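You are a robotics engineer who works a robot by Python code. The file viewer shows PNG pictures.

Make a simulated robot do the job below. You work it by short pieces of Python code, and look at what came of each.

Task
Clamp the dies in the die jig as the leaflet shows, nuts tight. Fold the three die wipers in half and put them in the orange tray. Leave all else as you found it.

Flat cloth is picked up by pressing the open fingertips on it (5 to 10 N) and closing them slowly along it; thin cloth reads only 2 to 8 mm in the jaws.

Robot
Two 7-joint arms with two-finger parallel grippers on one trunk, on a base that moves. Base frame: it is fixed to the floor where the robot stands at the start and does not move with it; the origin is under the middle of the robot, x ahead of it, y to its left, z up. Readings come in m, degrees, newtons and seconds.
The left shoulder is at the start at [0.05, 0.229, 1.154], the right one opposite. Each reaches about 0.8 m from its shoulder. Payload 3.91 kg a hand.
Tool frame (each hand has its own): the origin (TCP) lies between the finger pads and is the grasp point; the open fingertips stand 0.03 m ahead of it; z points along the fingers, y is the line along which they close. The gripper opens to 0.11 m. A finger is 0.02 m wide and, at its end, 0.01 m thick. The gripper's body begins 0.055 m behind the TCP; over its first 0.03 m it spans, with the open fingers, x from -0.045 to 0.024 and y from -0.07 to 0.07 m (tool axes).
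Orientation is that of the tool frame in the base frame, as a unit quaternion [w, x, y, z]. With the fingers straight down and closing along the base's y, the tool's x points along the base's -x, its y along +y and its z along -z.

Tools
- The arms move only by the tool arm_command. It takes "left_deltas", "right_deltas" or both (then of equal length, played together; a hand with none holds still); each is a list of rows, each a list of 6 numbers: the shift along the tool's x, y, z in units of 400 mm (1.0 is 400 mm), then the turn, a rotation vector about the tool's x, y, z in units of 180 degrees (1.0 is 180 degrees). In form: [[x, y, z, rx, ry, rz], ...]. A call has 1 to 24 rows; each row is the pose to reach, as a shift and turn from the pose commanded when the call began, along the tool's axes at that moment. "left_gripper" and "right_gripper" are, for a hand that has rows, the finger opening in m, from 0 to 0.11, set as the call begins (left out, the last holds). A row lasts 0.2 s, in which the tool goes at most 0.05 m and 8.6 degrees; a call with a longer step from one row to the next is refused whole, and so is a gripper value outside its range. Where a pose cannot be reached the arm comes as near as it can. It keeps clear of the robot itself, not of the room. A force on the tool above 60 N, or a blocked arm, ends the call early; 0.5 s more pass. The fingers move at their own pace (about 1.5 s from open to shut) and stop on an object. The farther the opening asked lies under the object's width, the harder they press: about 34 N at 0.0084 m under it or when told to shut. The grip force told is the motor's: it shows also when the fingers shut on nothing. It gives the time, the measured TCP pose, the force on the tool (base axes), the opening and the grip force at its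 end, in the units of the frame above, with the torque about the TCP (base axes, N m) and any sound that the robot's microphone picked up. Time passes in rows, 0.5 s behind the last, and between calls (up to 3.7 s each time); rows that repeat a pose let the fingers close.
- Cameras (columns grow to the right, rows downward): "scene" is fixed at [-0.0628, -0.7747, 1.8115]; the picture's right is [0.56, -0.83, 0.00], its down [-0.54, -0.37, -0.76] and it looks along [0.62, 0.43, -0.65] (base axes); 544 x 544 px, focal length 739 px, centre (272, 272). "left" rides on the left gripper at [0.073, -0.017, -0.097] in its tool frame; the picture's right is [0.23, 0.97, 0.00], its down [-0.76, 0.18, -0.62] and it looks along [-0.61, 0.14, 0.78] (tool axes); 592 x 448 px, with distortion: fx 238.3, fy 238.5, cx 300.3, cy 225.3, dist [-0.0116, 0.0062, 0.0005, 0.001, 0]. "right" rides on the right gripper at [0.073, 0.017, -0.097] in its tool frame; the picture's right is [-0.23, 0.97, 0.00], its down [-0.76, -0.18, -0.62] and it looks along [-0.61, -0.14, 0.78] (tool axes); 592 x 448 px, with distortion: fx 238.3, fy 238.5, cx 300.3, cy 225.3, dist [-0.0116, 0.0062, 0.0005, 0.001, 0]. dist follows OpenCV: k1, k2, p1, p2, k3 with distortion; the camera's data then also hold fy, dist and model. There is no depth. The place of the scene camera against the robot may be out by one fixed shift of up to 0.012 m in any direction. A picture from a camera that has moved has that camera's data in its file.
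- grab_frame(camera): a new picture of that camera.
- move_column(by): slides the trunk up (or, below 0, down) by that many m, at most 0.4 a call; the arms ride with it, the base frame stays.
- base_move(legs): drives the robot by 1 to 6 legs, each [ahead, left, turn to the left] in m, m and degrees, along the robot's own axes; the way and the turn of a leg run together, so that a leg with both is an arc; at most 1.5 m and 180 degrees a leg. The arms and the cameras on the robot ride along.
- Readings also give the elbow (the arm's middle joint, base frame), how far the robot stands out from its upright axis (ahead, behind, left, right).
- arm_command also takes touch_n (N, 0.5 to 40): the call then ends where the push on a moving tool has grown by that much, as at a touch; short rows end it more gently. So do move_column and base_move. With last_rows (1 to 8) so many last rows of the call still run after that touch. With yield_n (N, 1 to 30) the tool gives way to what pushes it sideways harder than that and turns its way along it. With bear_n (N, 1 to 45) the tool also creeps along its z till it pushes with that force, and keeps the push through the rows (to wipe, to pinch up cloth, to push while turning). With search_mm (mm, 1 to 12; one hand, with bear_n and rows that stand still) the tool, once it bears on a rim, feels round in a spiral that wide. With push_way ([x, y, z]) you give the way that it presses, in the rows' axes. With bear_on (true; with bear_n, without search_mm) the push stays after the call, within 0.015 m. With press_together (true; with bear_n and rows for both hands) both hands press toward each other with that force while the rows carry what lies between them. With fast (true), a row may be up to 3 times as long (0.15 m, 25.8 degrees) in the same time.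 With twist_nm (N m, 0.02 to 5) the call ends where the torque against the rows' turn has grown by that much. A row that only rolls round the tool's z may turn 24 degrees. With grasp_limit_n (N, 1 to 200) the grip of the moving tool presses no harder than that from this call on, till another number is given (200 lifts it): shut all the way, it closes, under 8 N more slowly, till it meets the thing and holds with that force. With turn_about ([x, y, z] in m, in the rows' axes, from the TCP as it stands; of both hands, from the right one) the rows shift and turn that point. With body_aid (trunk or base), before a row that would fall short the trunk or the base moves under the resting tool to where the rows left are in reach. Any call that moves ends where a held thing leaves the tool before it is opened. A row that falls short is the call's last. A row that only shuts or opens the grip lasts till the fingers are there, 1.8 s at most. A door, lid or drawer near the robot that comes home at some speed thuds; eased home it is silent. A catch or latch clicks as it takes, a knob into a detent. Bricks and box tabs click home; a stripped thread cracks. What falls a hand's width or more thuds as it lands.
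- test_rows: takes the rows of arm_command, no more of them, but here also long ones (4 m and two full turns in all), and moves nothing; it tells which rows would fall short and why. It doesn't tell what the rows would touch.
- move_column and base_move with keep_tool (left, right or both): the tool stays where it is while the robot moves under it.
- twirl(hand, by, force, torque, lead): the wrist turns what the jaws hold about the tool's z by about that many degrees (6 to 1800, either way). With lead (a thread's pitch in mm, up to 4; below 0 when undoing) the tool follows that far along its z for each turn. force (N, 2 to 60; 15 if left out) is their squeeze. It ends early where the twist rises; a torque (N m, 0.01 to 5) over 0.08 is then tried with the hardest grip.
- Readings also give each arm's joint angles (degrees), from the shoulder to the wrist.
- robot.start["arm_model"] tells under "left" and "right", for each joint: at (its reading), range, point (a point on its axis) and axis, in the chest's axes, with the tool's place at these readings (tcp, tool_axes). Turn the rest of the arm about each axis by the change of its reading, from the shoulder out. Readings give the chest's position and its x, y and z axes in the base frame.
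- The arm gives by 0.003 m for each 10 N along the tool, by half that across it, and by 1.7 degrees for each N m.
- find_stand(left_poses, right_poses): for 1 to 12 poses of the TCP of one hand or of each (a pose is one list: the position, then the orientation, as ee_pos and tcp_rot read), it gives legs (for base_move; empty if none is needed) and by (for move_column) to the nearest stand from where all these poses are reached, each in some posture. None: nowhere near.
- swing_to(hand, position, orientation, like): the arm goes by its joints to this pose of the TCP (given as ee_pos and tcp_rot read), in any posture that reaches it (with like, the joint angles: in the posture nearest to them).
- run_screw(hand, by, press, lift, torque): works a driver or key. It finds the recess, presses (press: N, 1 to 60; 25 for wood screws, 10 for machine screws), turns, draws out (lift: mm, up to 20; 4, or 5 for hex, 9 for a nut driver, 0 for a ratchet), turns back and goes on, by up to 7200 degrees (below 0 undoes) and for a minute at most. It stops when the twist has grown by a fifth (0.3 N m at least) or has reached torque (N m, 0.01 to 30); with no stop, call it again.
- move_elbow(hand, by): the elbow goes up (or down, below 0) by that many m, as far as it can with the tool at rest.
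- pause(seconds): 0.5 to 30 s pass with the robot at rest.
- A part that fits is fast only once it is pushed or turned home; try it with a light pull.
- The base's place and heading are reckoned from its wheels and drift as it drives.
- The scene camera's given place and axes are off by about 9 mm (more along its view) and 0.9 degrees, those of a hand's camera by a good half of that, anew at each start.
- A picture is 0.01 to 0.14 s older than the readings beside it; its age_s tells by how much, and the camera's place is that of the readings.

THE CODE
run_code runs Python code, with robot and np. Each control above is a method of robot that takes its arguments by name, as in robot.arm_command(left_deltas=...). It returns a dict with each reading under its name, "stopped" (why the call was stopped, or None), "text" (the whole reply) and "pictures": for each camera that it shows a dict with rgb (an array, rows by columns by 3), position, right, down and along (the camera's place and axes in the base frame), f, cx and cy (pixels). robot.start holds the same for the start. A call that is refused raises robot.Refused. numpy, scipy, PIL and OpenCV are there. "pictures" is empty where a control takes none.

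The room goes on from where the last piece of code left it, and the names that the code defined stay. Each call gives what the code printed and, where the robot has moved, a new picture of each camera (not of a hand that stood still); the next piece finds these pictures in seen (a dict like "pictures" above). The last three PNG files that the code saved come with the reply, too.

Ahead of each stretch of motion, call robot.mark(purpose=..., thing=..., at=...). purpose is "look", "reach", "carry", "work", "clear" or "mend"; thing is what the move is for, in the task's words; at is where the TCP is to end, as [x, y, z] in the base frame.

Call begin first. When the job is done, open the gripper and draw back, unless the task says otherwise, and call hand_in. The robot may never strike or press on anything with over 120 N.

Request:
begin()

```text
The code runs in /workdir/runs/start0.
time: 0.0
left_ee_pos: [0.4829, 0.0186, 1.0897]
left_tcp_rot: [-0.001, -0.002, 1.0, -0.003]
left_wrist_force: [0.0, 0.0, 0.0]
left_ft_torque: [0.0, 0.0, 0.0]
left_width: 0.1102
left_finger_force: 0.0
left_joint angles: [101.1, 13.4, -82.7, 78.6, -80.9, 101.5, -112.9]
left_elbow: [0.35, 0.2811, 1.2159]
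right_ee_pos: [0.2866, -0.3398, 1.0935]
right_tcp_rot: [-0.003, 0.004, 1.0, -0.003]
right_wrist_force: [0.0, 0.0, 0.0]
right_ft_torque: [0.0, 0.0, 0.0]
right_width: 0.1102
right_finger_force: 0.0
right_joint angles: [7.2, 104.0, 15.3, 130.5, -64.6, 97.9, -136.5]
right_elbow: [0.0588, -0.5281, 1.2359]
trunk travel left (down, up): [-0.374, 0.129]
robot x, y, heading: [0.0016, 0.0008, 0.3]
stands out: [0.52, 0.3, 0.34, 0.6]
chest position: [-0.0, -0.0, 1.154]
chest axes: [[1.0, 0.0, 0.0], [0.0, 1.0, 0.0], [0.0, 0.0, 1.0]]
at 0 s; pictures: scene, right, left
```

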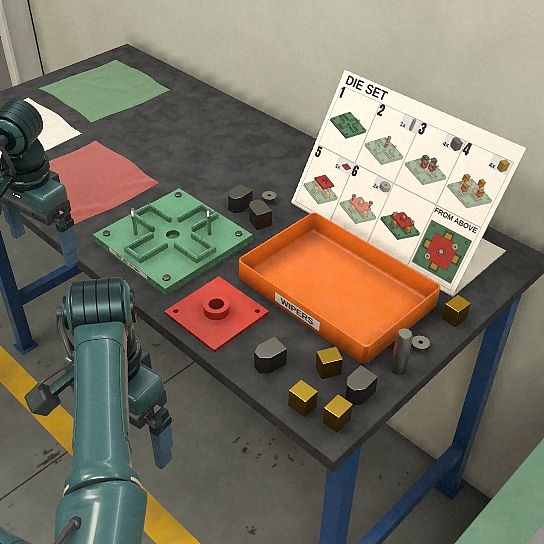

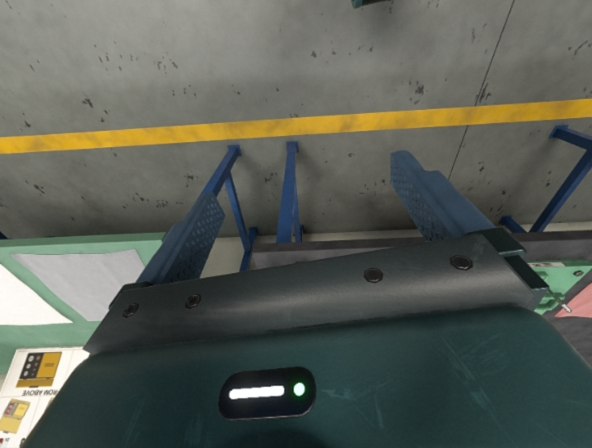

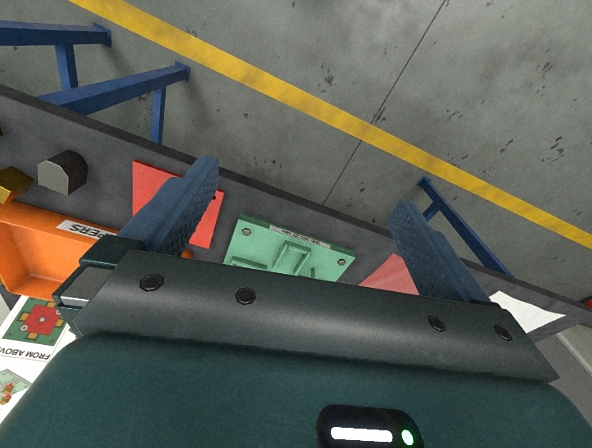

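```python
from PIL import Image
import cv2, json
S=robot.start
print(S.keys())
for k,v in S.items():
    if k not in('pictures','text'): print(k,v)
P=S['pictures']
for c in P: print(c,{k:(v if k!='rgb' else v.shape) for k,v in P[c].items()})
def crop(rgb,box,sc,name):
    im=Image.fromarray(rgb).crop(box); im=im.resize((int(im.width*sc),int(im.height*sc)),Image.LANCZOS); im.save(name)
rgb=P['scene']['rgb']
crop(rgb,(280,55,544,300),4.5,'a.png')
crop(rgb,(80,160,300,360),5,'b.png')
crop(rgb,(230,270,500,450),4.5,'c.png')
```

```text
dict_keys(['stopped', 'text', 'time', 'left_ee_pos', 'left_tcp_rot', 'left_wrist_force', 'left_ft_torque', 'left_width', 'left_finger_force', 'left_joint angles', 'left_elbow', 'right_ee_pos', 'right_tcp_rot', 'right_wrist_force', 'right_ft_torque', 'right_width', 'right_finger_force', 'right_joint angles', 'right_elbow', 'trunk travel left (down, up)', 'robot x, y, heading', 'stands out', 'chest position', 'chest axes', 'pictures', 'arm_model'])
stopped None
time 0.0
left_ee_pos [0.4829, 0.0186, 1.0897]
left_tcp_rot [-0.001, -0.002, 1.0, -0.003]
left_wrist_force [0.0, 0.0, 0.0]
left_ft_torque [0.0, 0.0, 0.0]
left_width 0.1102
left_finger_force 0.0
left_joint angles [101.1, 13.4, -82.7, 78.6, -80.9, 101.5, -112.9]
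left_elbow [0.35, 0.2811, 1.2159]
right_ee_pos [0.2866, -0.3398, 1.0935]
right_tcp_rot [-0.003, 0.004, 1.0, -0.003]
right_wrist_force [0.0, 0.0, 0.0]
right_ft_torque [0.0, 0.0, 0.0]
right_width 0.1102
right_finger_force 0.0
right_joint angles [7.2, 104.0, 15.3, 130.5, -64.6, 97.9, -136.5]
right_elbow [0.0588, -0.5281, 1.2359]
trunk travel left (down, up) [-0.374, 0.129]
robot x, y, heading [0.0016, 0.0008, 0.3]
stands out [0.52, 0.3, 0.34, 0.6]
chest position [-0.0, -0.0, 1.154]
chest axes [[1.0, 0.0, 0.0], [0.0, 1.0, 0.0], [0.0, 0.0, 1.0]]
arm_model {'left': {'at': [101.14, 13.36, -82.68, 78.59, -80.91, 101.49, -112.91], 'range': [[-66.0, 170.0], [-23.0, 147.0], [-147.0, 147.0], [2.0, 144.0], [-164.0, 164.0], [-115.0, 115.0], [-172.0, 172.0]], 'point': [[0.05, 0.1646, 0.0], [0.05, 0.229, 0.0], [0.1388, 0.2505, 0.0175], [0.3499, 0.2813, 0.0616], [0.4048, 0.2032, 0.0842], [0.4834, 0.0196, 0.1256], [0.4833, 0.0193, 0.0706]], 'axis': [[0.0, -1.0, 0.0], [-0.1932, 0.0, 0.9812], [-0.9546, -0.231, -0.1879], [0.2205, -0.124, -0.9675], [-0.3851, 0.9002, -0.2032], [0.9197, 0.3925, -0.0041], [0.0022, 0.0053, 1.0]], 'slides': [False, False, False, False, False, False, False], 'tcp': [0.483, 0.0186, -0.0644], 'tool_axes': [[-1.0, -0.0036, 0.0022], [-0.0036, 1.0, -0.0053], [-0.0022, -0.0053, -1.0]]}, 'right': {'at': [7.18, 104.04, 15.34, 130.45, -64.58, 97.85, -136.47], 'range': [[-66.0, 170.0], [-23.0, 147.0], [-147.0, 147.0], [2.0, 144.0], [-164.0, 164.0], [-115.0, 115.0], [-172.0, 172.0]], 'point': [[0.05, -0.1646, 0.0], [0.05, -0.229, 0.0], [0.0472, -0.3192, 0.0224], [0.0591, -0.5285, 0.0821], [0.1401, -0.4773, 0.1031], [0.2876, -0.3389, 0.1294], [0.2874, -0.3392, 0.0744]], 'axis': [[0.0, -1.0, 0.0], [-0.9922, 0.0, -0.1249], [-0.0303, -0.9701, 0.2408], [-0.3794, 0.234, 0.8952], [0.7233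, 0.6783, 0.1292], [-0.6839, 0.7295, -0.001], [-0.0048, -0.0059, -1.0]], 'slides': [False, False, False, False, False, False, False], 'tcp': [0.2867, -0.34, -0.0606], 'tool_axes': [[-1.0, 0.0066, 0.0047], [0.0065, 1.0, -0.0059], [-0.0048, -0.0059, -1.0]]}}
scene {'position': array([-0.0628, -0.7747,  1.8115]), 'right': array([ 0.565 , -0.8251,  0.    ]), 'down': array([-0.5396, -0.3694, -0.7565]), 'along': array([ 0.6242,  0.4274, -0.6539]), 'f': 738.7, 'cx': 272.0, 'cy': 272.0, 'age_s': 0.053, 'rgb': (544, 544, 3)}
right {'position': array([ 0.2136, -0.3212,  1.1911]), 'right': array([ 0.2346,  0.9721, -0.0065]), 'down': array([ 0.7631, -0.1799,  0.6207]), 'along': array([ 0.6022, -0.1506, -0.784 ]), 'f': 238.3, 'cx': 300.3, 'cy': 225.3, 'fy': 238.5, 'dist': array([-0.0116,  0.0062,  0.0005,  0.001 ,  0.    ]), 'model': 'radial', 'age_s': 0.04, 'rgb': (448, 592, 3)}
left {'position': array([4.0990e-01, 7.0000e-04, 1.1871e+00]), 'right': array([-0.2299,  0.9732, -0.0044]), 'down': array([0.7624, 0.1829, 0.6207]), 'along': array([ 0.6049,  0.1393, -0.784 ]), 'f': 238.3, 'cx': 300.3, 'cy': 225.3, 'fy': 238.5, 'dist': array([-0.0116,  0.0062,  0.0005,  0.001 ,  0.    ]), 'model': 'radial', 'age_s': 0.046, 'rgb': (448, 592, 3)}
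at 0 s; pictures: a.png, b.png, c.png
```

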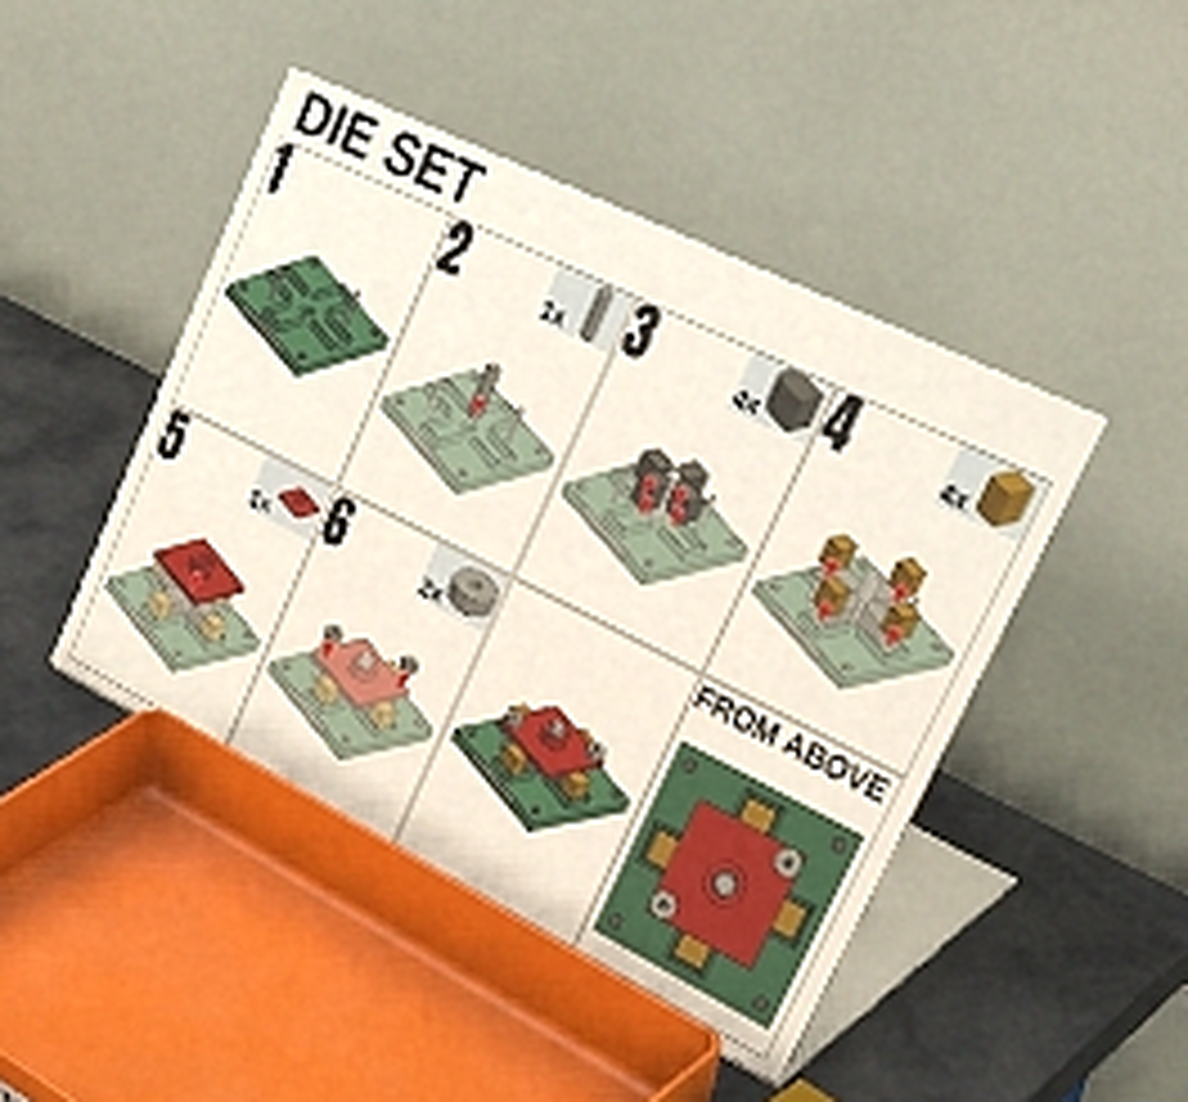

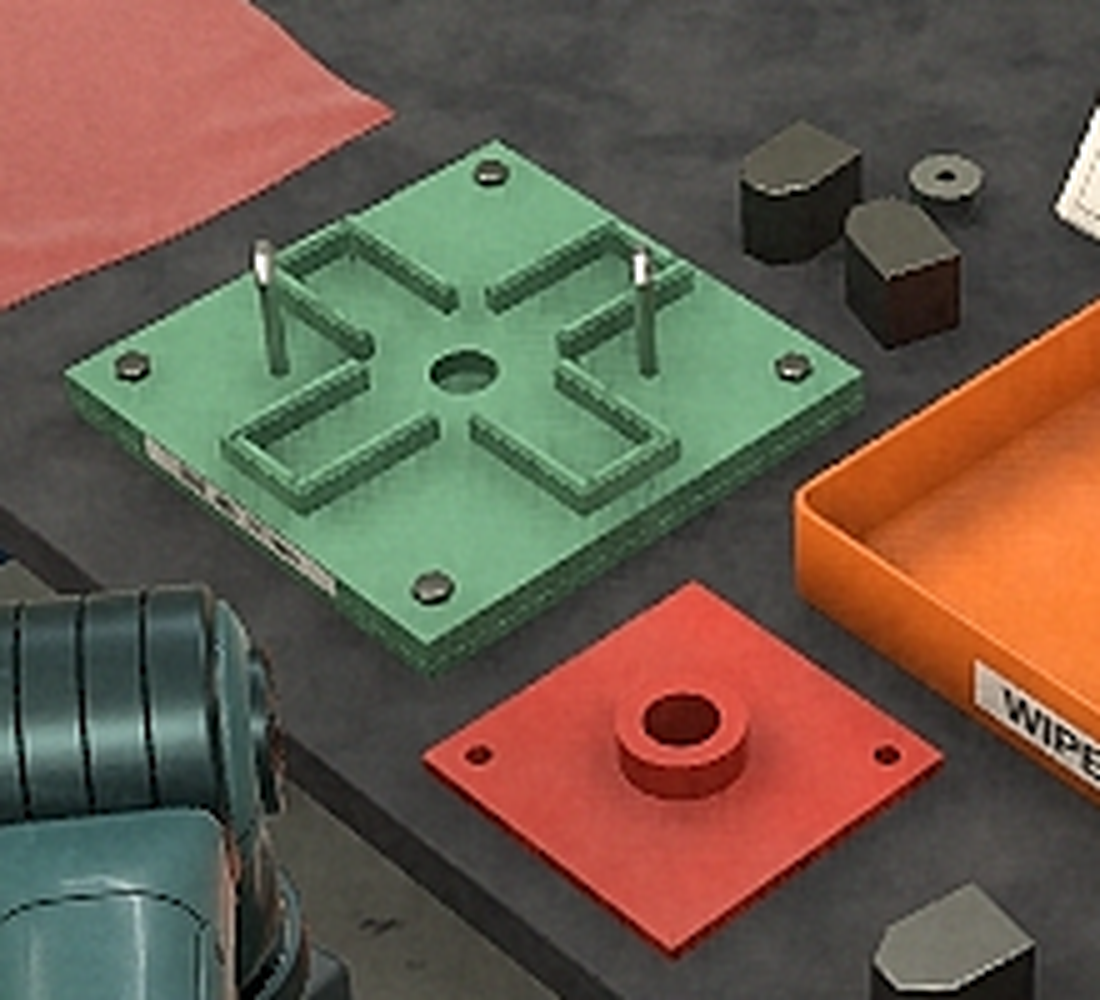

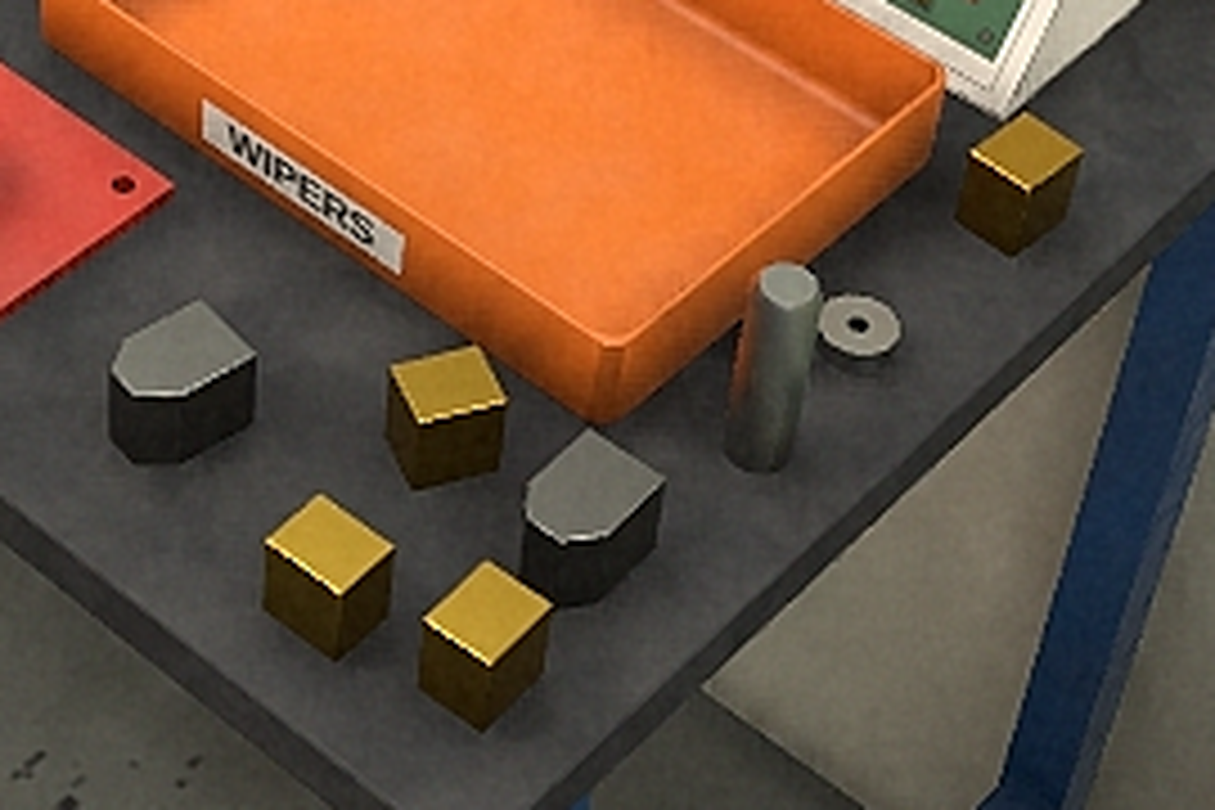

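```python
def avg(cam,n=8):
    ims=[];p=None
    for i in range(n):
        r=robot.grab_frame(camera=cam); p=r['pictures'][cam]; ims.append(p['rgb'].astype(float))
    q=dict(p); q['rgb']=np.clip(np.mean(ims,0)+.5,0,255).astype(np.uint8); return q
sc0=avg('scene',16)
L0=avg('left',6); R0=avg('right',4)
Image.fromarray(sc0['rgb']).save('sc0.png')
crop(sc0['rgb'],(310,70,440,210),9,'a.png')
crop(sc0['rgb'],(390,110,530,295),7,'b.png')
crop(sc0['rgb'],(290,130,430,260),9,'c.png')
```

```text
at 0 s; pictures: a.png, b.png, c.png
```

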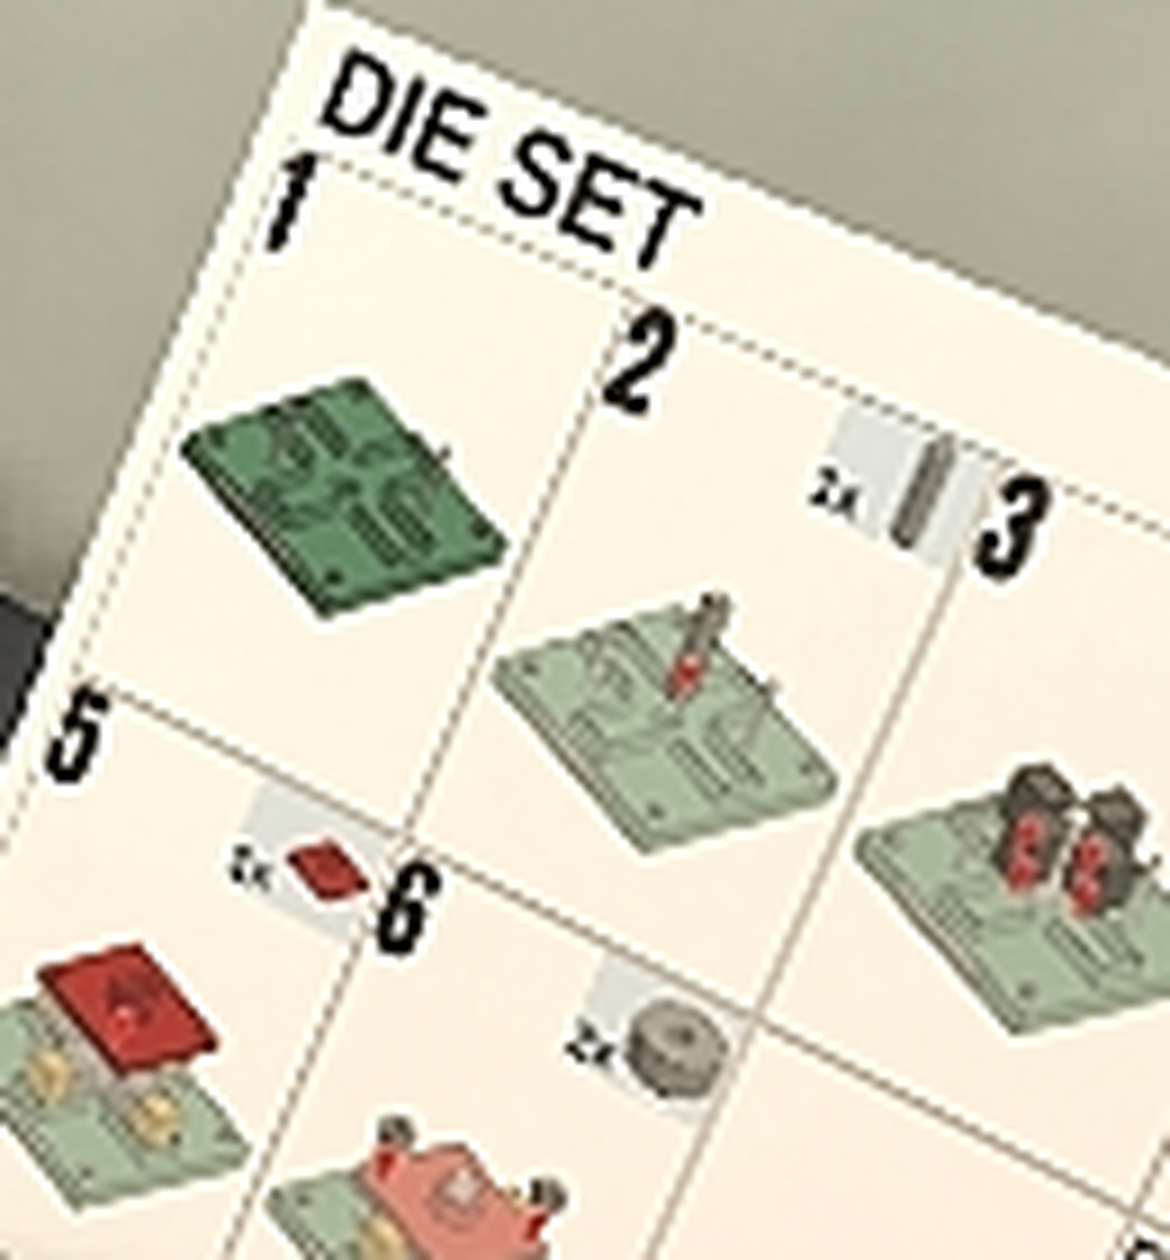

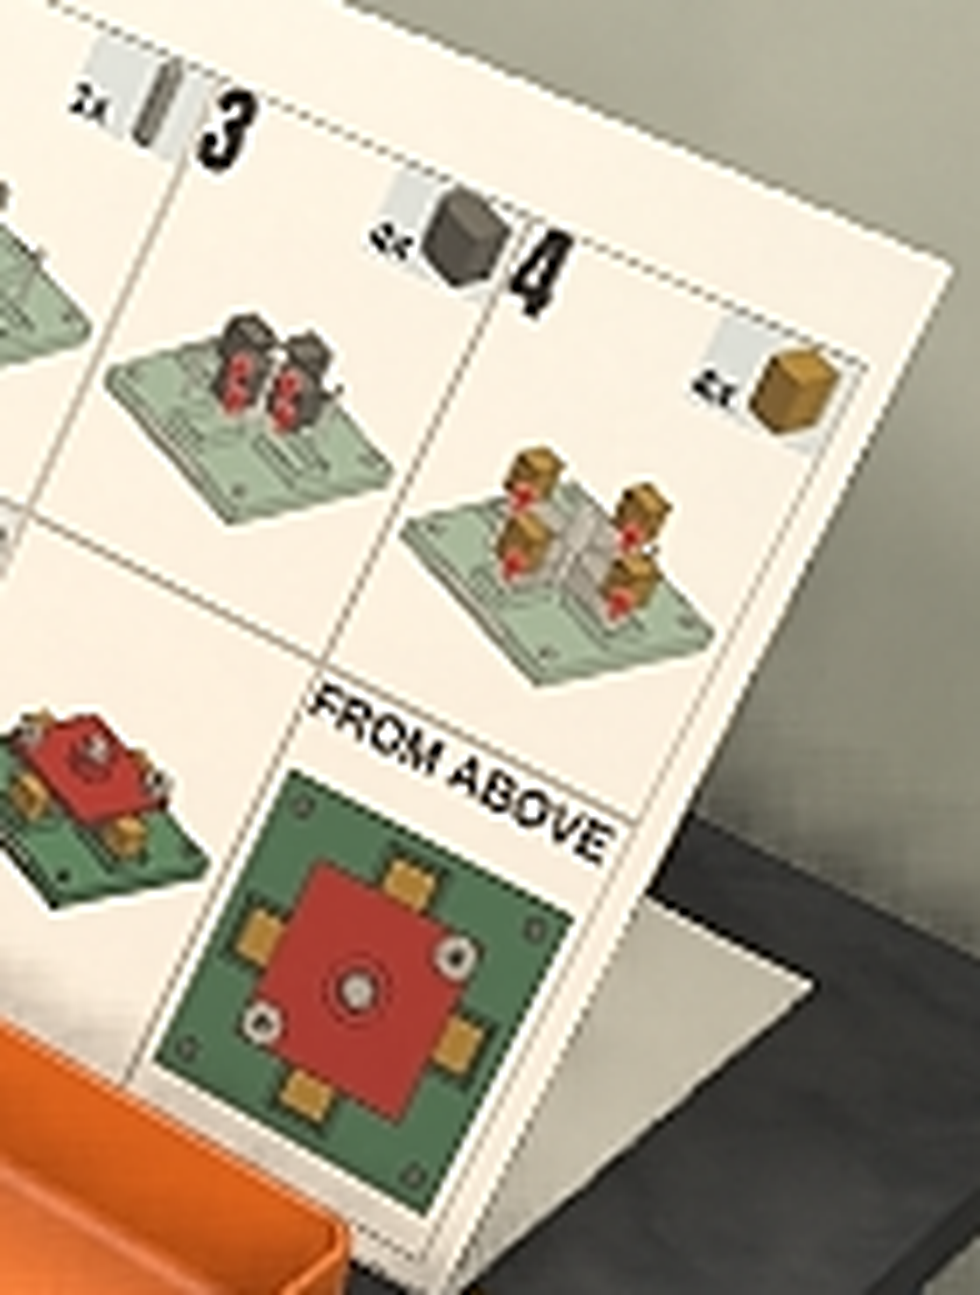

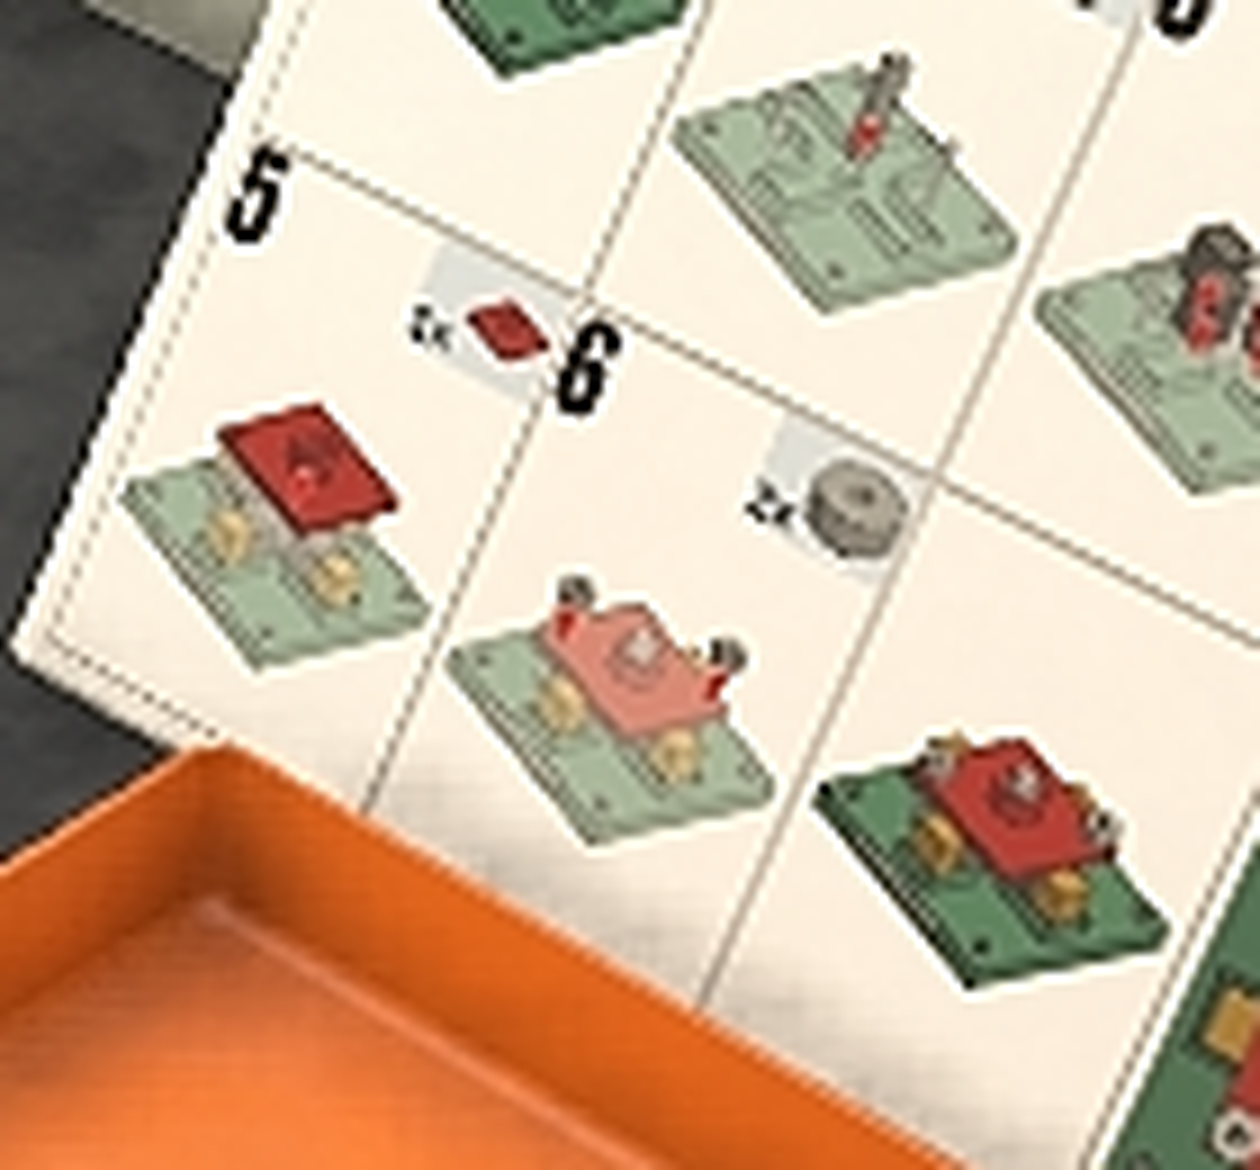

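```python
crop(L0['rgb'],(0,80,592,448),2.4,'a.png')
crop(R0['rgb'],(0,200,592,448),2.4,'b.png')
crop(sc0['rgb'],(0,20,272,292),4.5,'c.png')
```

```text
at 0 s; pictures: a.png, b.png, c.png
```

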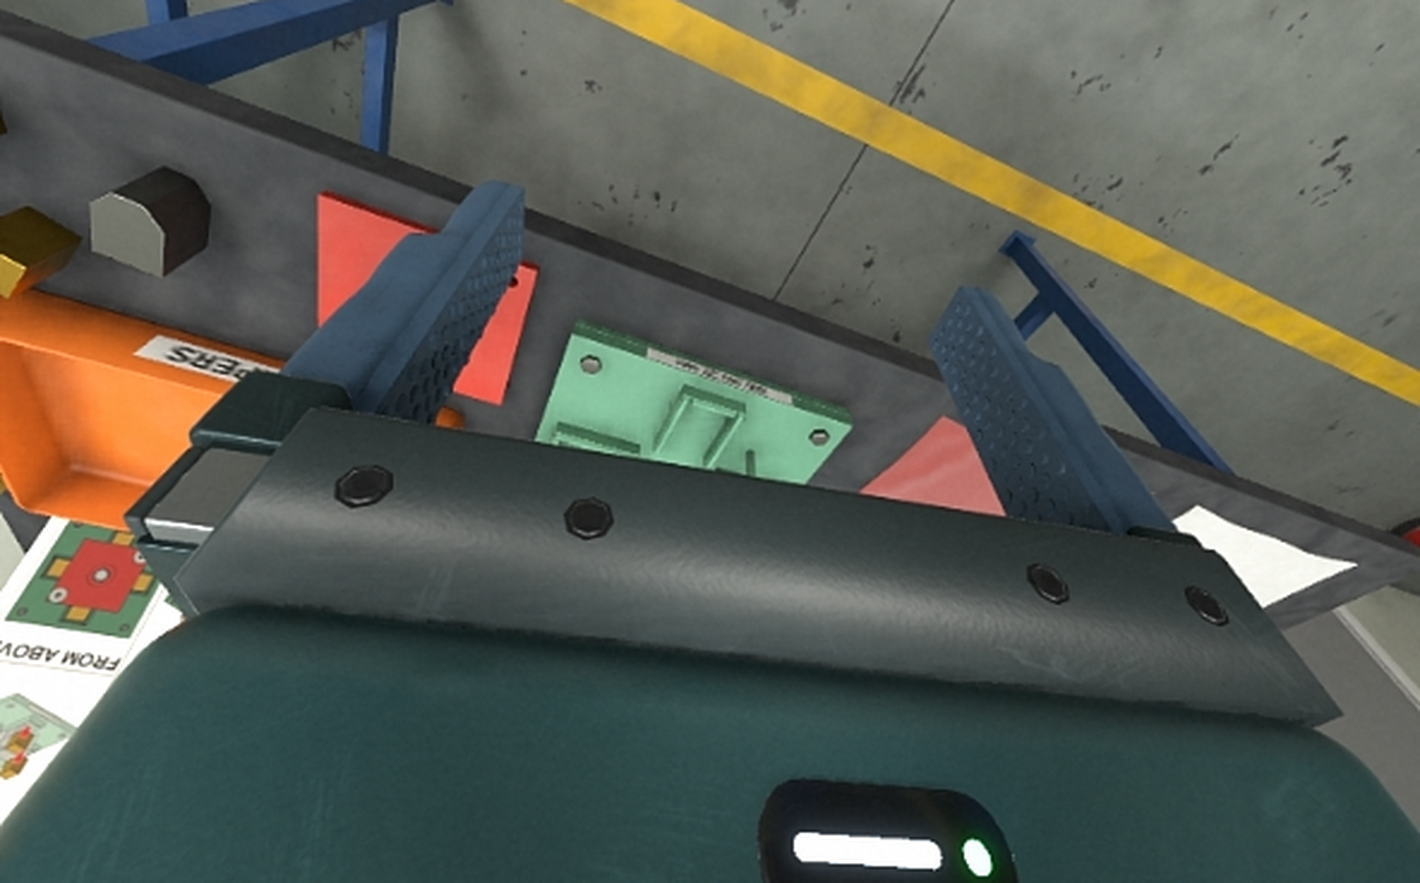

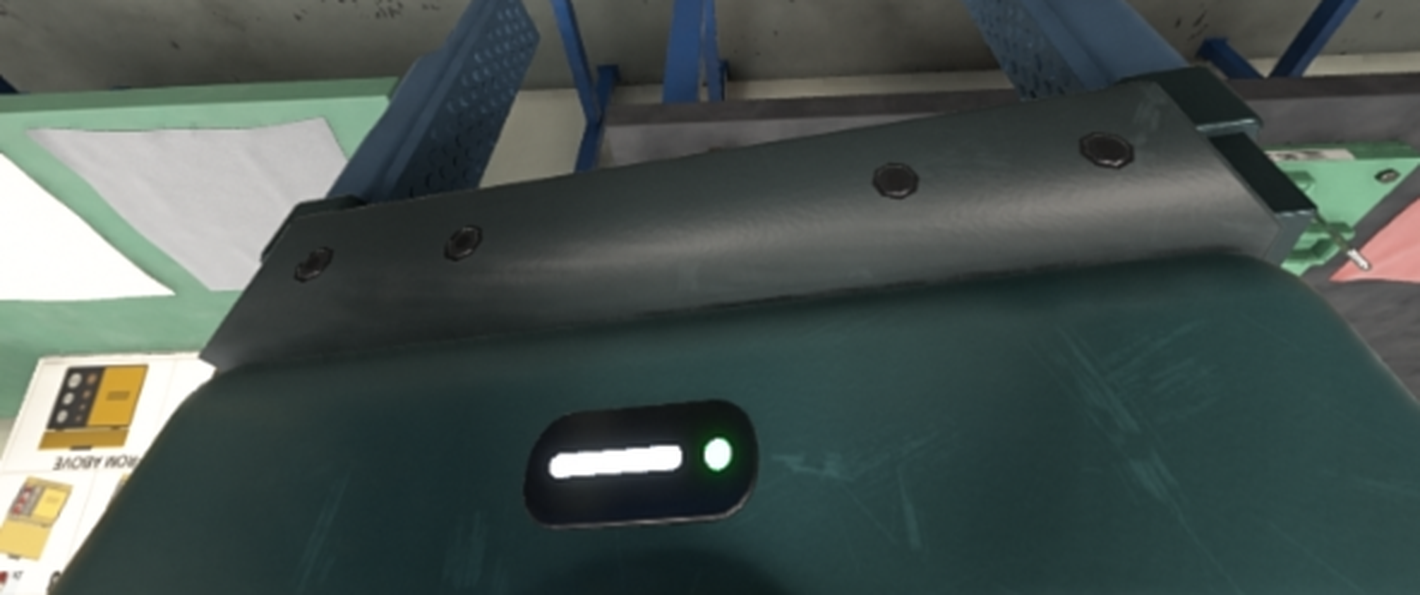

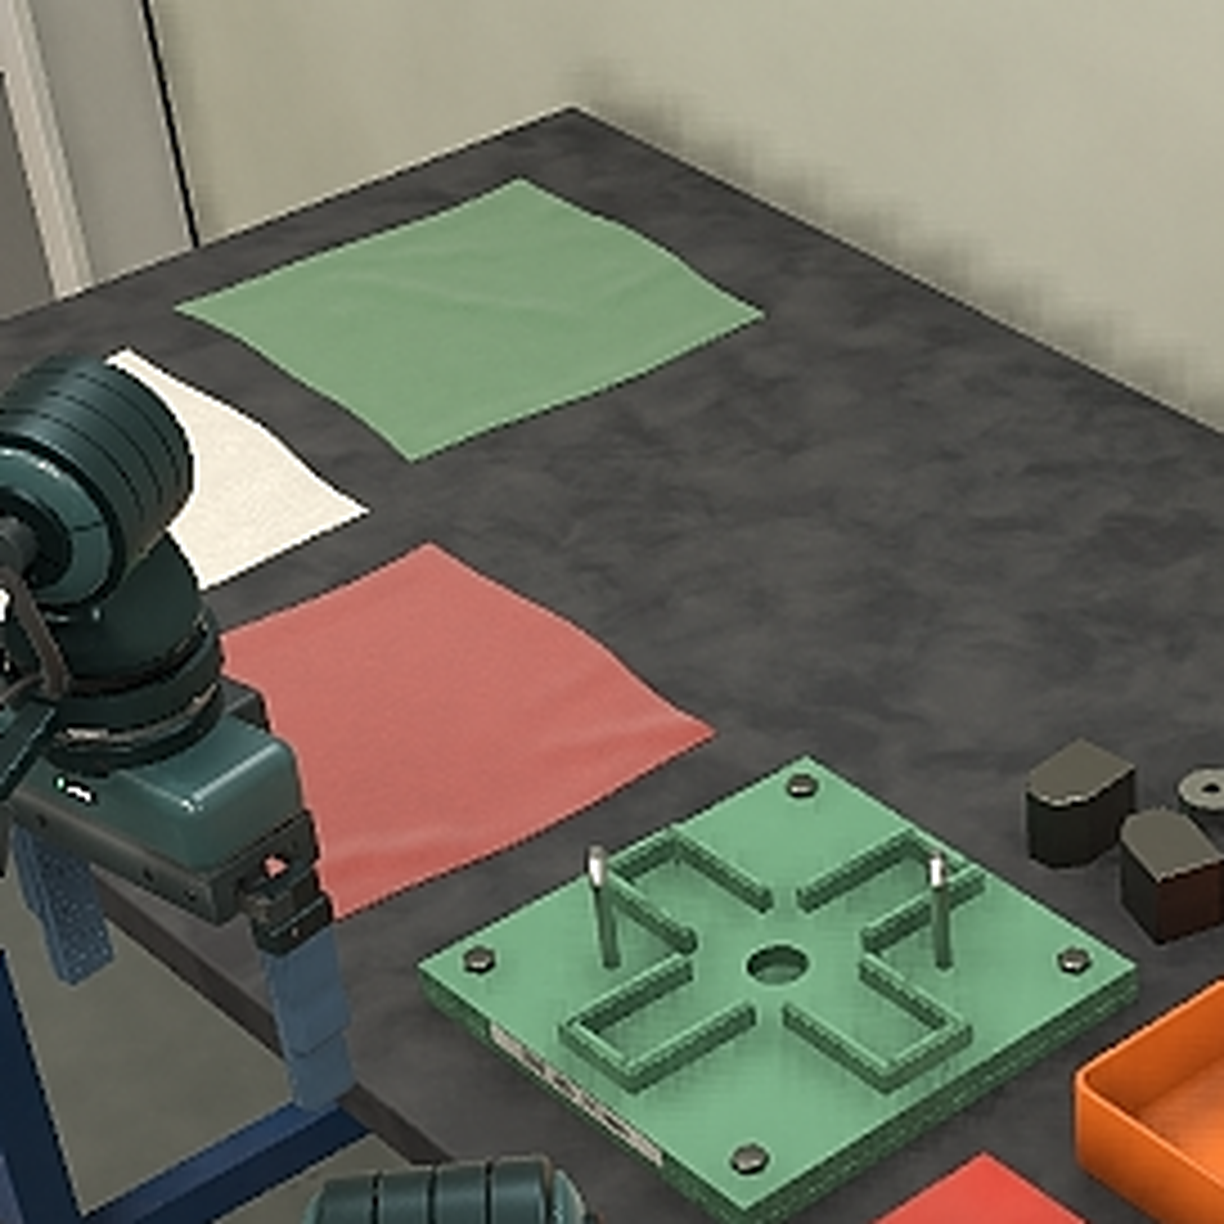

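```python
from scipy.spatial.transform import Rotation as Rot
from scipy.optimize import least_squares
np.set_printoptions(precision=4,suppress=True,linewidth=150)
def Rc(c):
    R=np.array([c['right'],c['down'],c['along']]).T
    u,s,vt=np.linalg.svd(R); return u@vt
def KD(c):
    return np.array([[c['f'],0,c['cx']],[0,c.get('fy',c['f']),c['cy']],[0,0,1.]]), np.array(c.get('dist',np.zeros(5)),float)
def ray(c,uv):
    K,D=KD(c)
    n=cv2.undistortPoints(np.array([[uv]],float),K,D)[0,0]
    d=Rc(c)@np.array([n[0],n[1],1.]); return np.array(c['position'],float),d/np.linalg.norm(d)
def onz(c,uv,z):
    o,d=ray(c,uv); return o+d*(z-o[2])/d[2]
def proj(c,X):
    X=np.atleast_2d(np.array(X,float)); K,D=KD(c)
    Y=(X-c['position'])@Rc(c)
    uv,_=cv2.projectPoints(Y,np.zeros(3),np.zeros(3),K,D); return uv[:,0]
def tri(obs):
    A=np.zeros((3,3));b=np.zeros(3);rs=[]
    for c,uv in obs:
        o,d=ray(c,uv);M=np.eye(3)-np.outer(d,d);A+=M;b+=M@o;rs.append((o,M))
    X=np.linalg.solve(A,b); return X,[np.linalg.norm(M@(X-o)) for o,M in rs]
# crop coords -> continuous pixel coords (edge convention, i.e. centre of px0 = 0.5)
def sb(x,y): return (80+x/5,160+y/5)
def la(x,y): return (x/2.4,80+y/2.4)
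for n,a,b in [('bolt near right',sb(433,586),la(591,364)),('bolt near left',sb(132,365),la(819,437)),('cover near right',sb(671,947),la(319,195)),('cover near left',sb(423,757),la(539,268)),('cover far left',sb(694,579),la(502,404)),('jig corner',sb(429,643),la(571,334))]:
    print(n,tri([(sc0,a),(L0,b)]))
```

```text
bolt near right (array([ 0.6746, -0.0283,  0.899 ]), [np.float64(0.007554917180876778), np.float64(0.007554917180876881)])
bolt near left (array([0.691 , 0.1369, 0.917 ]), [np.float64(0.009708190477278354), np.float64(0.009708190477278356)])
cover near right (array([ 0.5993, -0.1976,  0.876 ]), [np.float64(0.004694333694098135), np.float64(0.004694333694098039)])
cover near left (array([ 0.6177, -0.0696,  0.881 ]), [np.float64(0.006025179088512019), np.float64(0.006025179088511829)])
cover far left (array([ 0.7496, -0.0924,  0.8786]), [np.float64(0.008447718232269303), np.float64(0.008447718232269247)])
jig corner (array([ 0.6538, -0.0438,  0.8955]), [np.float64(0.006423256937299426), np.float64(0.006423256937299415)])
at 0 s; pictures: none, as the robot has not moved
```

```python
def ortho(c,z,xr,yr,res,name=None,grid=0.05):
    # top view: up = +x, left = +y
    xs=np.arange(xr[1],xr[0],-res); ys=np.arange(yr[1],yr[0],-res)
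    X,Y=np.meshgrid(xs,ys,indexing='ij')
    Pw=np.stack([X,Y,np.full_like(X,z)],-1).reshape(-1,3)
    Yc=(Pw-c['position'])@Rc(c); K,D=KD(c)
    x=Yc[:,0]/Yc[:,2];y=Yc[:,1]/Yc[:,2];r2=x*x+y*y
    k=1+D[0]*r2+D[1]*r2*r2
    xd=x*k+2*D[2]*x*y+D[3]*(r2+2*x*x); yd=y*k+D[2]*(r2+2*y*y)+2*D[3]*x*y
    u=K[0,0]*xd+K[0,2]-.5; v=K[1,1]*yd+K[1,2]-.5
    u[Yc[:,2]<0.01]=-99
    im=cv2.remap(c['rgb'],u.reshape(X.shape).astype(np.float32),v.reshape(X.shape).astype(np.float32),cv2.INTER_CUBIC)
    if grid:
        for gx in np.arange(np.ceil(xr[0]/grid)*grid,xr[1],grid):
            i=int(round((xr[1]-gx)/res)); 
            if 0<=i<im.shape[0]: im[i,::4]=(0,255,255); cv2.putText(im,'%.2f'%gx,(2,i-2),0,0.4,(255,255,0),1)
        for gy in np.arange(np.ceil(yr[0]/grid)*grid,yr[1],grid):
            j=int(round((yr[1]-gy)/res))
            if 0<=j<im.shape[1]: im[::4,j]=(0,255,255); cv2.putText(im,'%.2f'%gy,(j+2,12),0,0.4,(255,255,0),1)
    if name: Image.fromarray(im).save(name)
    return im
ortho(sc0,0.875,(0.5,1.3),(-0.6,1.0),0.00115,'a.png',0.1)
ortho(sc0,0.875,(0.53,1.1),(-0.56,0.24),0.0006,'b.png',0.05)
```

```text
at 0 s; pictures: a.png, b.png
```

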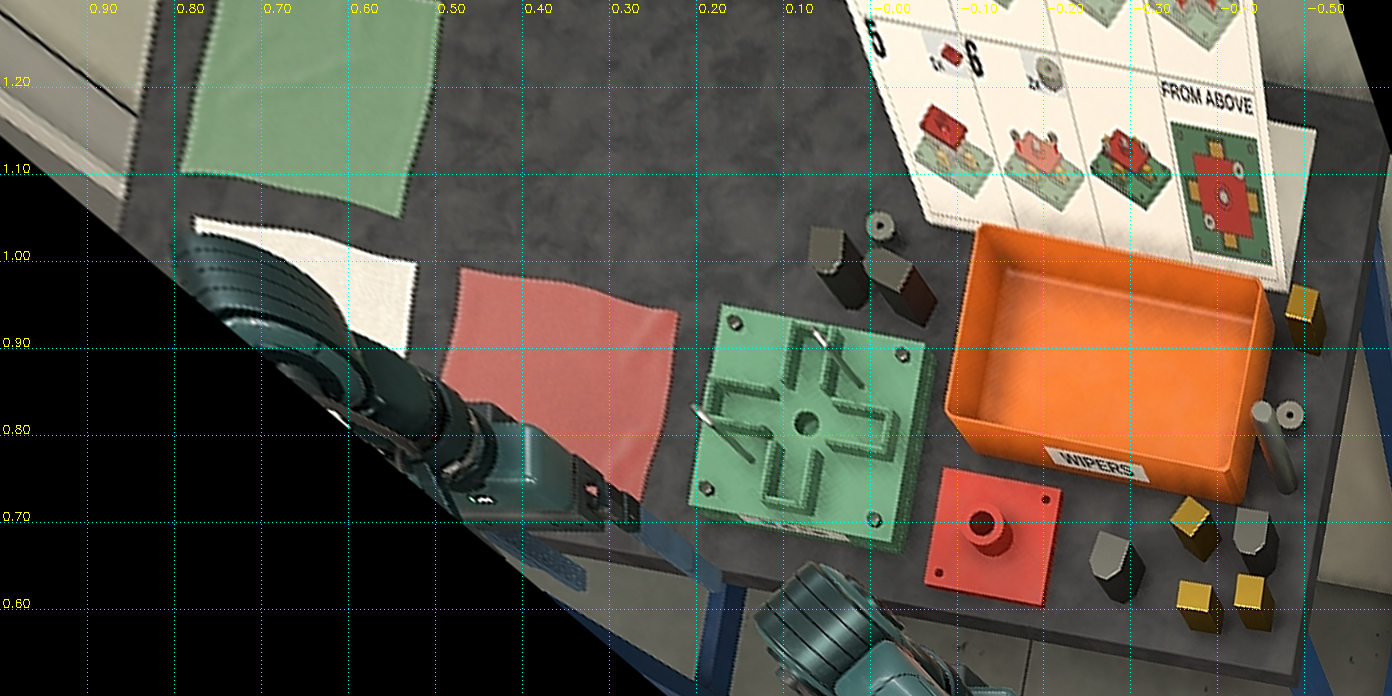

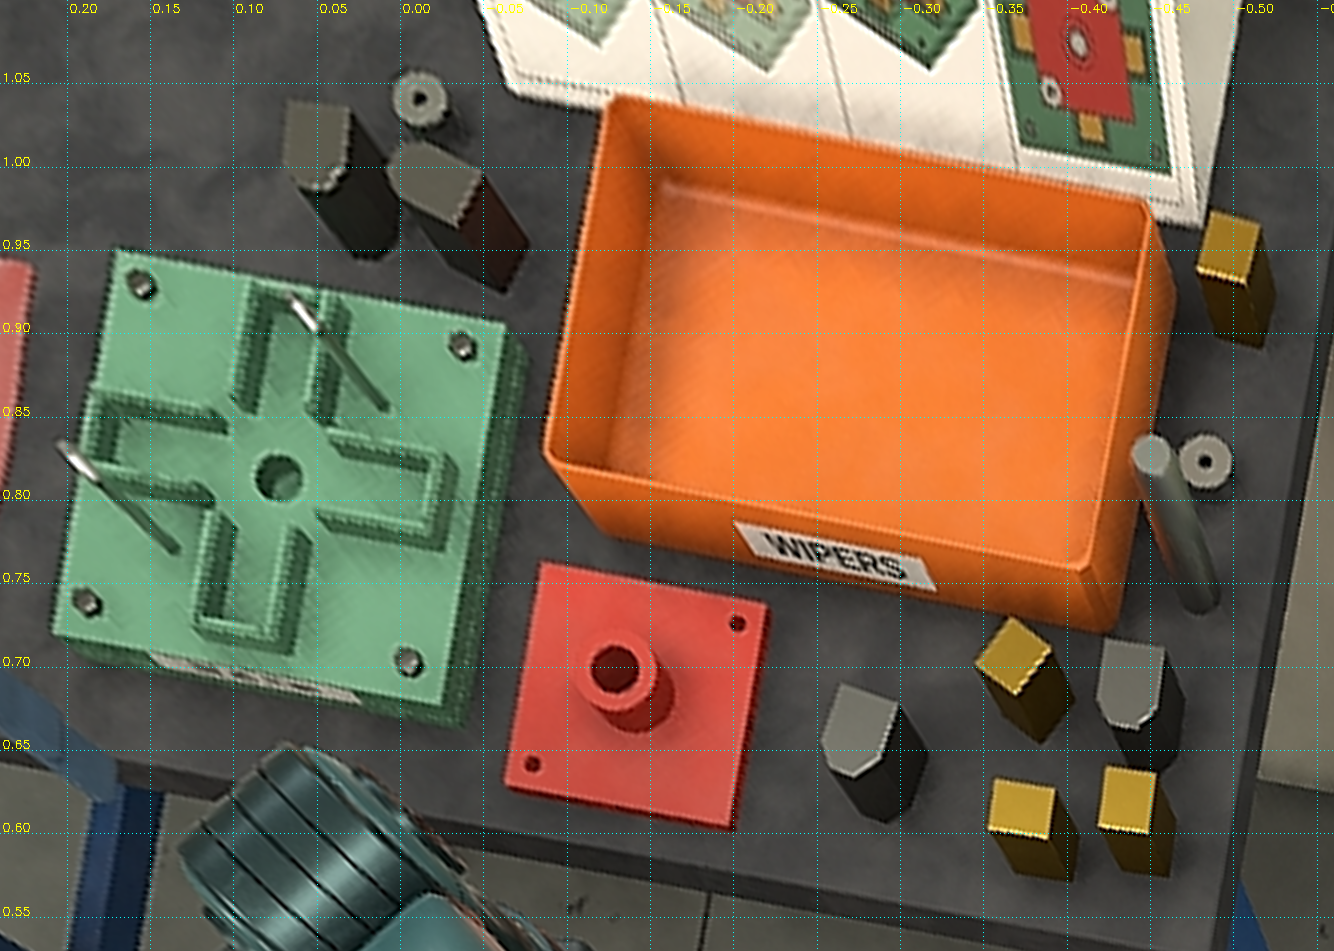

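```python
AM=S['arm_model']
def q2R(q): return Rot.from_quat([q[1],q[2],q[3],q[0]]).as_matrix()
def R2q(R):
    q=Rot.from_matrix(R).as_quat(); return [float(q[3]),float(q[0]),float(q[1]),float(q[2])]
def Rz(a): return Rot.from_euler('z',a,degrees=True).as_matrix()
RD=np.diag([-1.,1,-1])
def down(yaw): return Rz(yaw)@RD
def yawof(R): 
    v=-R[:,0]; return np.degrees(np.arctan2(v[1],v[0]))
def fk(h,q,full=False):
    m=AM[h];R=np.eye(3);t=np.zeros(3);pts=[]
    for i in range(7):
        a=np.array(m['axis'][i]);a=a/np.linalg.norm(a);p=np.array(m['point'][i])
        pts.append(R@p+t)
        Ri=Rot.from_rotvec(a*np.radians(q[i]-m['at'][i])).as_matrix()
        t=R@(p-Ri@p)+t;R=R@Ri
    P_=R@np.array(m['tcp'])+t; RR=R@np.array(m['tool_axes']).T
    return (P_,RR,pts) if full else (P_,RR)
for h in('left','right'):
    print(h,fk(h,AM[h]['at'])); p=np.array(AM[h]['point']); print(np.linalg.norm(p[3]-p[1]),np.linalg.norm(p[5]-p[3]))
    print('elbow straight',[ (e,round(np.linalg.norm(fk(h,AM[h]['at'][:3]+[e]+AM[h]['at'][4:],True)[2][5]-p[1]),3)) for e in (2,10,20,30,40,60,90,120,144)])
def pose(x,y,z,yaw): return [x,y,z]+R2q(down(yaw))
RP=[pose(.745,-.48,.96,0),pose(.91,-.51,.92,0),pose(.59,-.39,.92,0),pose(.79,.06,.96,0),pose(.87,.05,.94,0),pose(.80,.14,.94,80),pose(.68,-.14,.92,0)]
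LP=[pose(.97,.02,.92,0),pose(.955,-.05,.92,-20),pose(1.02,-.025,.91,0),pose(.79,.06,.96,0)]
print(robot.find_stand(right_poses=RP)['text'])
print(robot.find_stand(right_poses=RP,left_poses=LP)['text'])
print(robot.find_stand(right_poses=RP+LP)['text'])
```

```text
left (array([ 0.483 ,  0.0186, -0.0644]), array([[-1.    , -0.0036, -0.0022],
       [-0.0036,  1.    , -0.0053],
       [ 0.0022, -0.0053, -1.    ]]))
0.3105959755051569 0.30067447513881185
elbow straight [(2, np.float64(0.611)), (10, np.float64(0.611)), (20, np.float64(0.608)), (30, np.float64(0.6)), (40, np.float64(0.587)), (60, np.float64(0.548)), (90, np.float64(0.46)), (120, np.float64(0.34)), (144, np.float64(0.227))]
right (array([ 0.2867, -0.34  , -0.0606]), array([[-1.    ,  0.0065, -0.0048],
       [ 0.0066,  1.    , -0.0059],
       [ 0.0047, -0.0059, -1.    ]]))
0.31068226534515936 0.3006621027000244
elbow straight [(2, np.float64(0.611)), (10, np.float64(0.611)), (20, np.float64(0.608)), (30, np.float64(0.6)), (40, np.float64(0.587)), (60, np.float64(0.548)), (90, np.float64(0.46)), (120, np.float64(0.34)), (144, np.float64(0.227))]
legs: [[0.45, 0.0, 0.0]]
by: 0.1
legs: None
by: None
legs: [[0.45, 0.075, 0.0]]
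by: 0.1
at 0 s; pictures: scene
```

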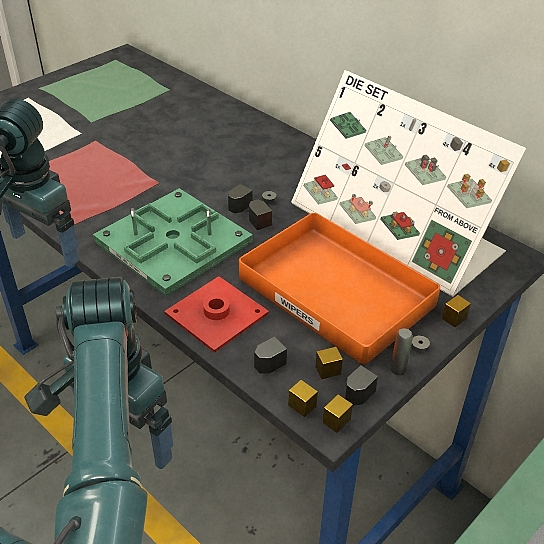

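```python
crop(R0['rgb'],(296,0,446,60),8,'a.png')
for z in (0.05,0.15,0.25,0.35): print(z,onz(R0,(357,7),z),onz(R0,(385,2),z),onz(R0,(300,0),z),onz(R0,(450,0),z))
print('feet R',[onz(R0,p,0) for p in [(234,150),(292,146),(559,130)]])
print('feet L',[onz(L0,p,0) for p in [(105,35),(184,71),(424,182)]])
print('feet S',[onz(sc0,p,0) for p in [(25,352),(450,495)]])
print('corner',[onz(sc0,p,0.875) for p in [(333,463),(128,44),(80,257),(240,385)]])
print('edge L',[onz(L0,la(*p),0.875) for p in [(0,42),(400,180),(800,325),(1200,480),(1400,560)]])
print('edge R',[onz(R0,(p[0]/2.4,200+p[1]/2.4),0.875) for p in [(608,123),(900,113),(1400,100),(385,96),(0,112)]])
ortho(R0,0.0,(-0.1,1.4),(-1.2,1.0),0.002,'b.png',0.2)
ortho(L0,0.0,(-0.1,1.4),(-1.2,1.0),0.002,'c.png',0.2)
```

```text
0.05 [ 0.1759 -0.1136  0.05  ] [ 0.1861 -0.0171  0.05  ] [ 0.1105 -0.3059  0.05  ] [0.2346 0.2026 0.05  ]
0.15 [ 0.1792 -0.1318  0.15  ] [ 0.1885 -0.0437  0.15  ] [ 0.1196 -0.3072  0.15  ] [0.2328 0.1567 0.15  ]
0.25 [ 0.1825 -0.15    0.25  ] [ 0.1909 -0.0704  0.25  ] [ 0.1286 -0.3086  0.25  ] [0.231  0.1108 0.25  ]
0.35 [ 0.1858 -0.1682  0.35  ] [ 0.1933 -0.097   0.35  ] [ 0.1376 -0.3099  0.35  ] [0.2291 0.0649 0.35  ]
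feet R [array([ 0.5727, -0.7654,  0.    ]), array([ 0.6222, -0.4711,  0.    ]), array([0.8445, 0.7991, 0.    ])]
feet L [array([ 0.5786, -0.7529,  0.    ]), array([ 0.6313, -0.4582,  0.    ]), array([0.8674, 0.8085, 0.    ])]
feet S [array([0.865 , 0.8582, 0.    ]), array([ 1.1638, -0.5343,  0.    ])]
corner [array([ 0.5229, -0.4839,  0.875 ]), array([1.4533, 0.7896, 0.875 ]), array([0.6534, 0.1777, 0.875 ]), array([ 0.5665, -0.2799,  0.875 ])]
edge L [array([ 0.5461, -0.3334,  0.875 ]), array([ 0.5743, -0.1492,  0.875 ]), array([0.6184, 0.1034, 0.875 ]), array([0.6938, 0.4839, 0.875 ]), array([0.7512, 0.7588, 0.875 ])]
edge R [array([ 0.496 , -0.4812,  0.875 ]), array([ 0.5367, -0.2615,  0.875 ]), array([0.607 , 0.0972, 0.875 ]), array([ 0.4313, -0.6345,  0.875 ]), array([ 0.3772, -0.9353,  0.875 ])]
at 0 s; pictures: a.png, b.png, c.png
```

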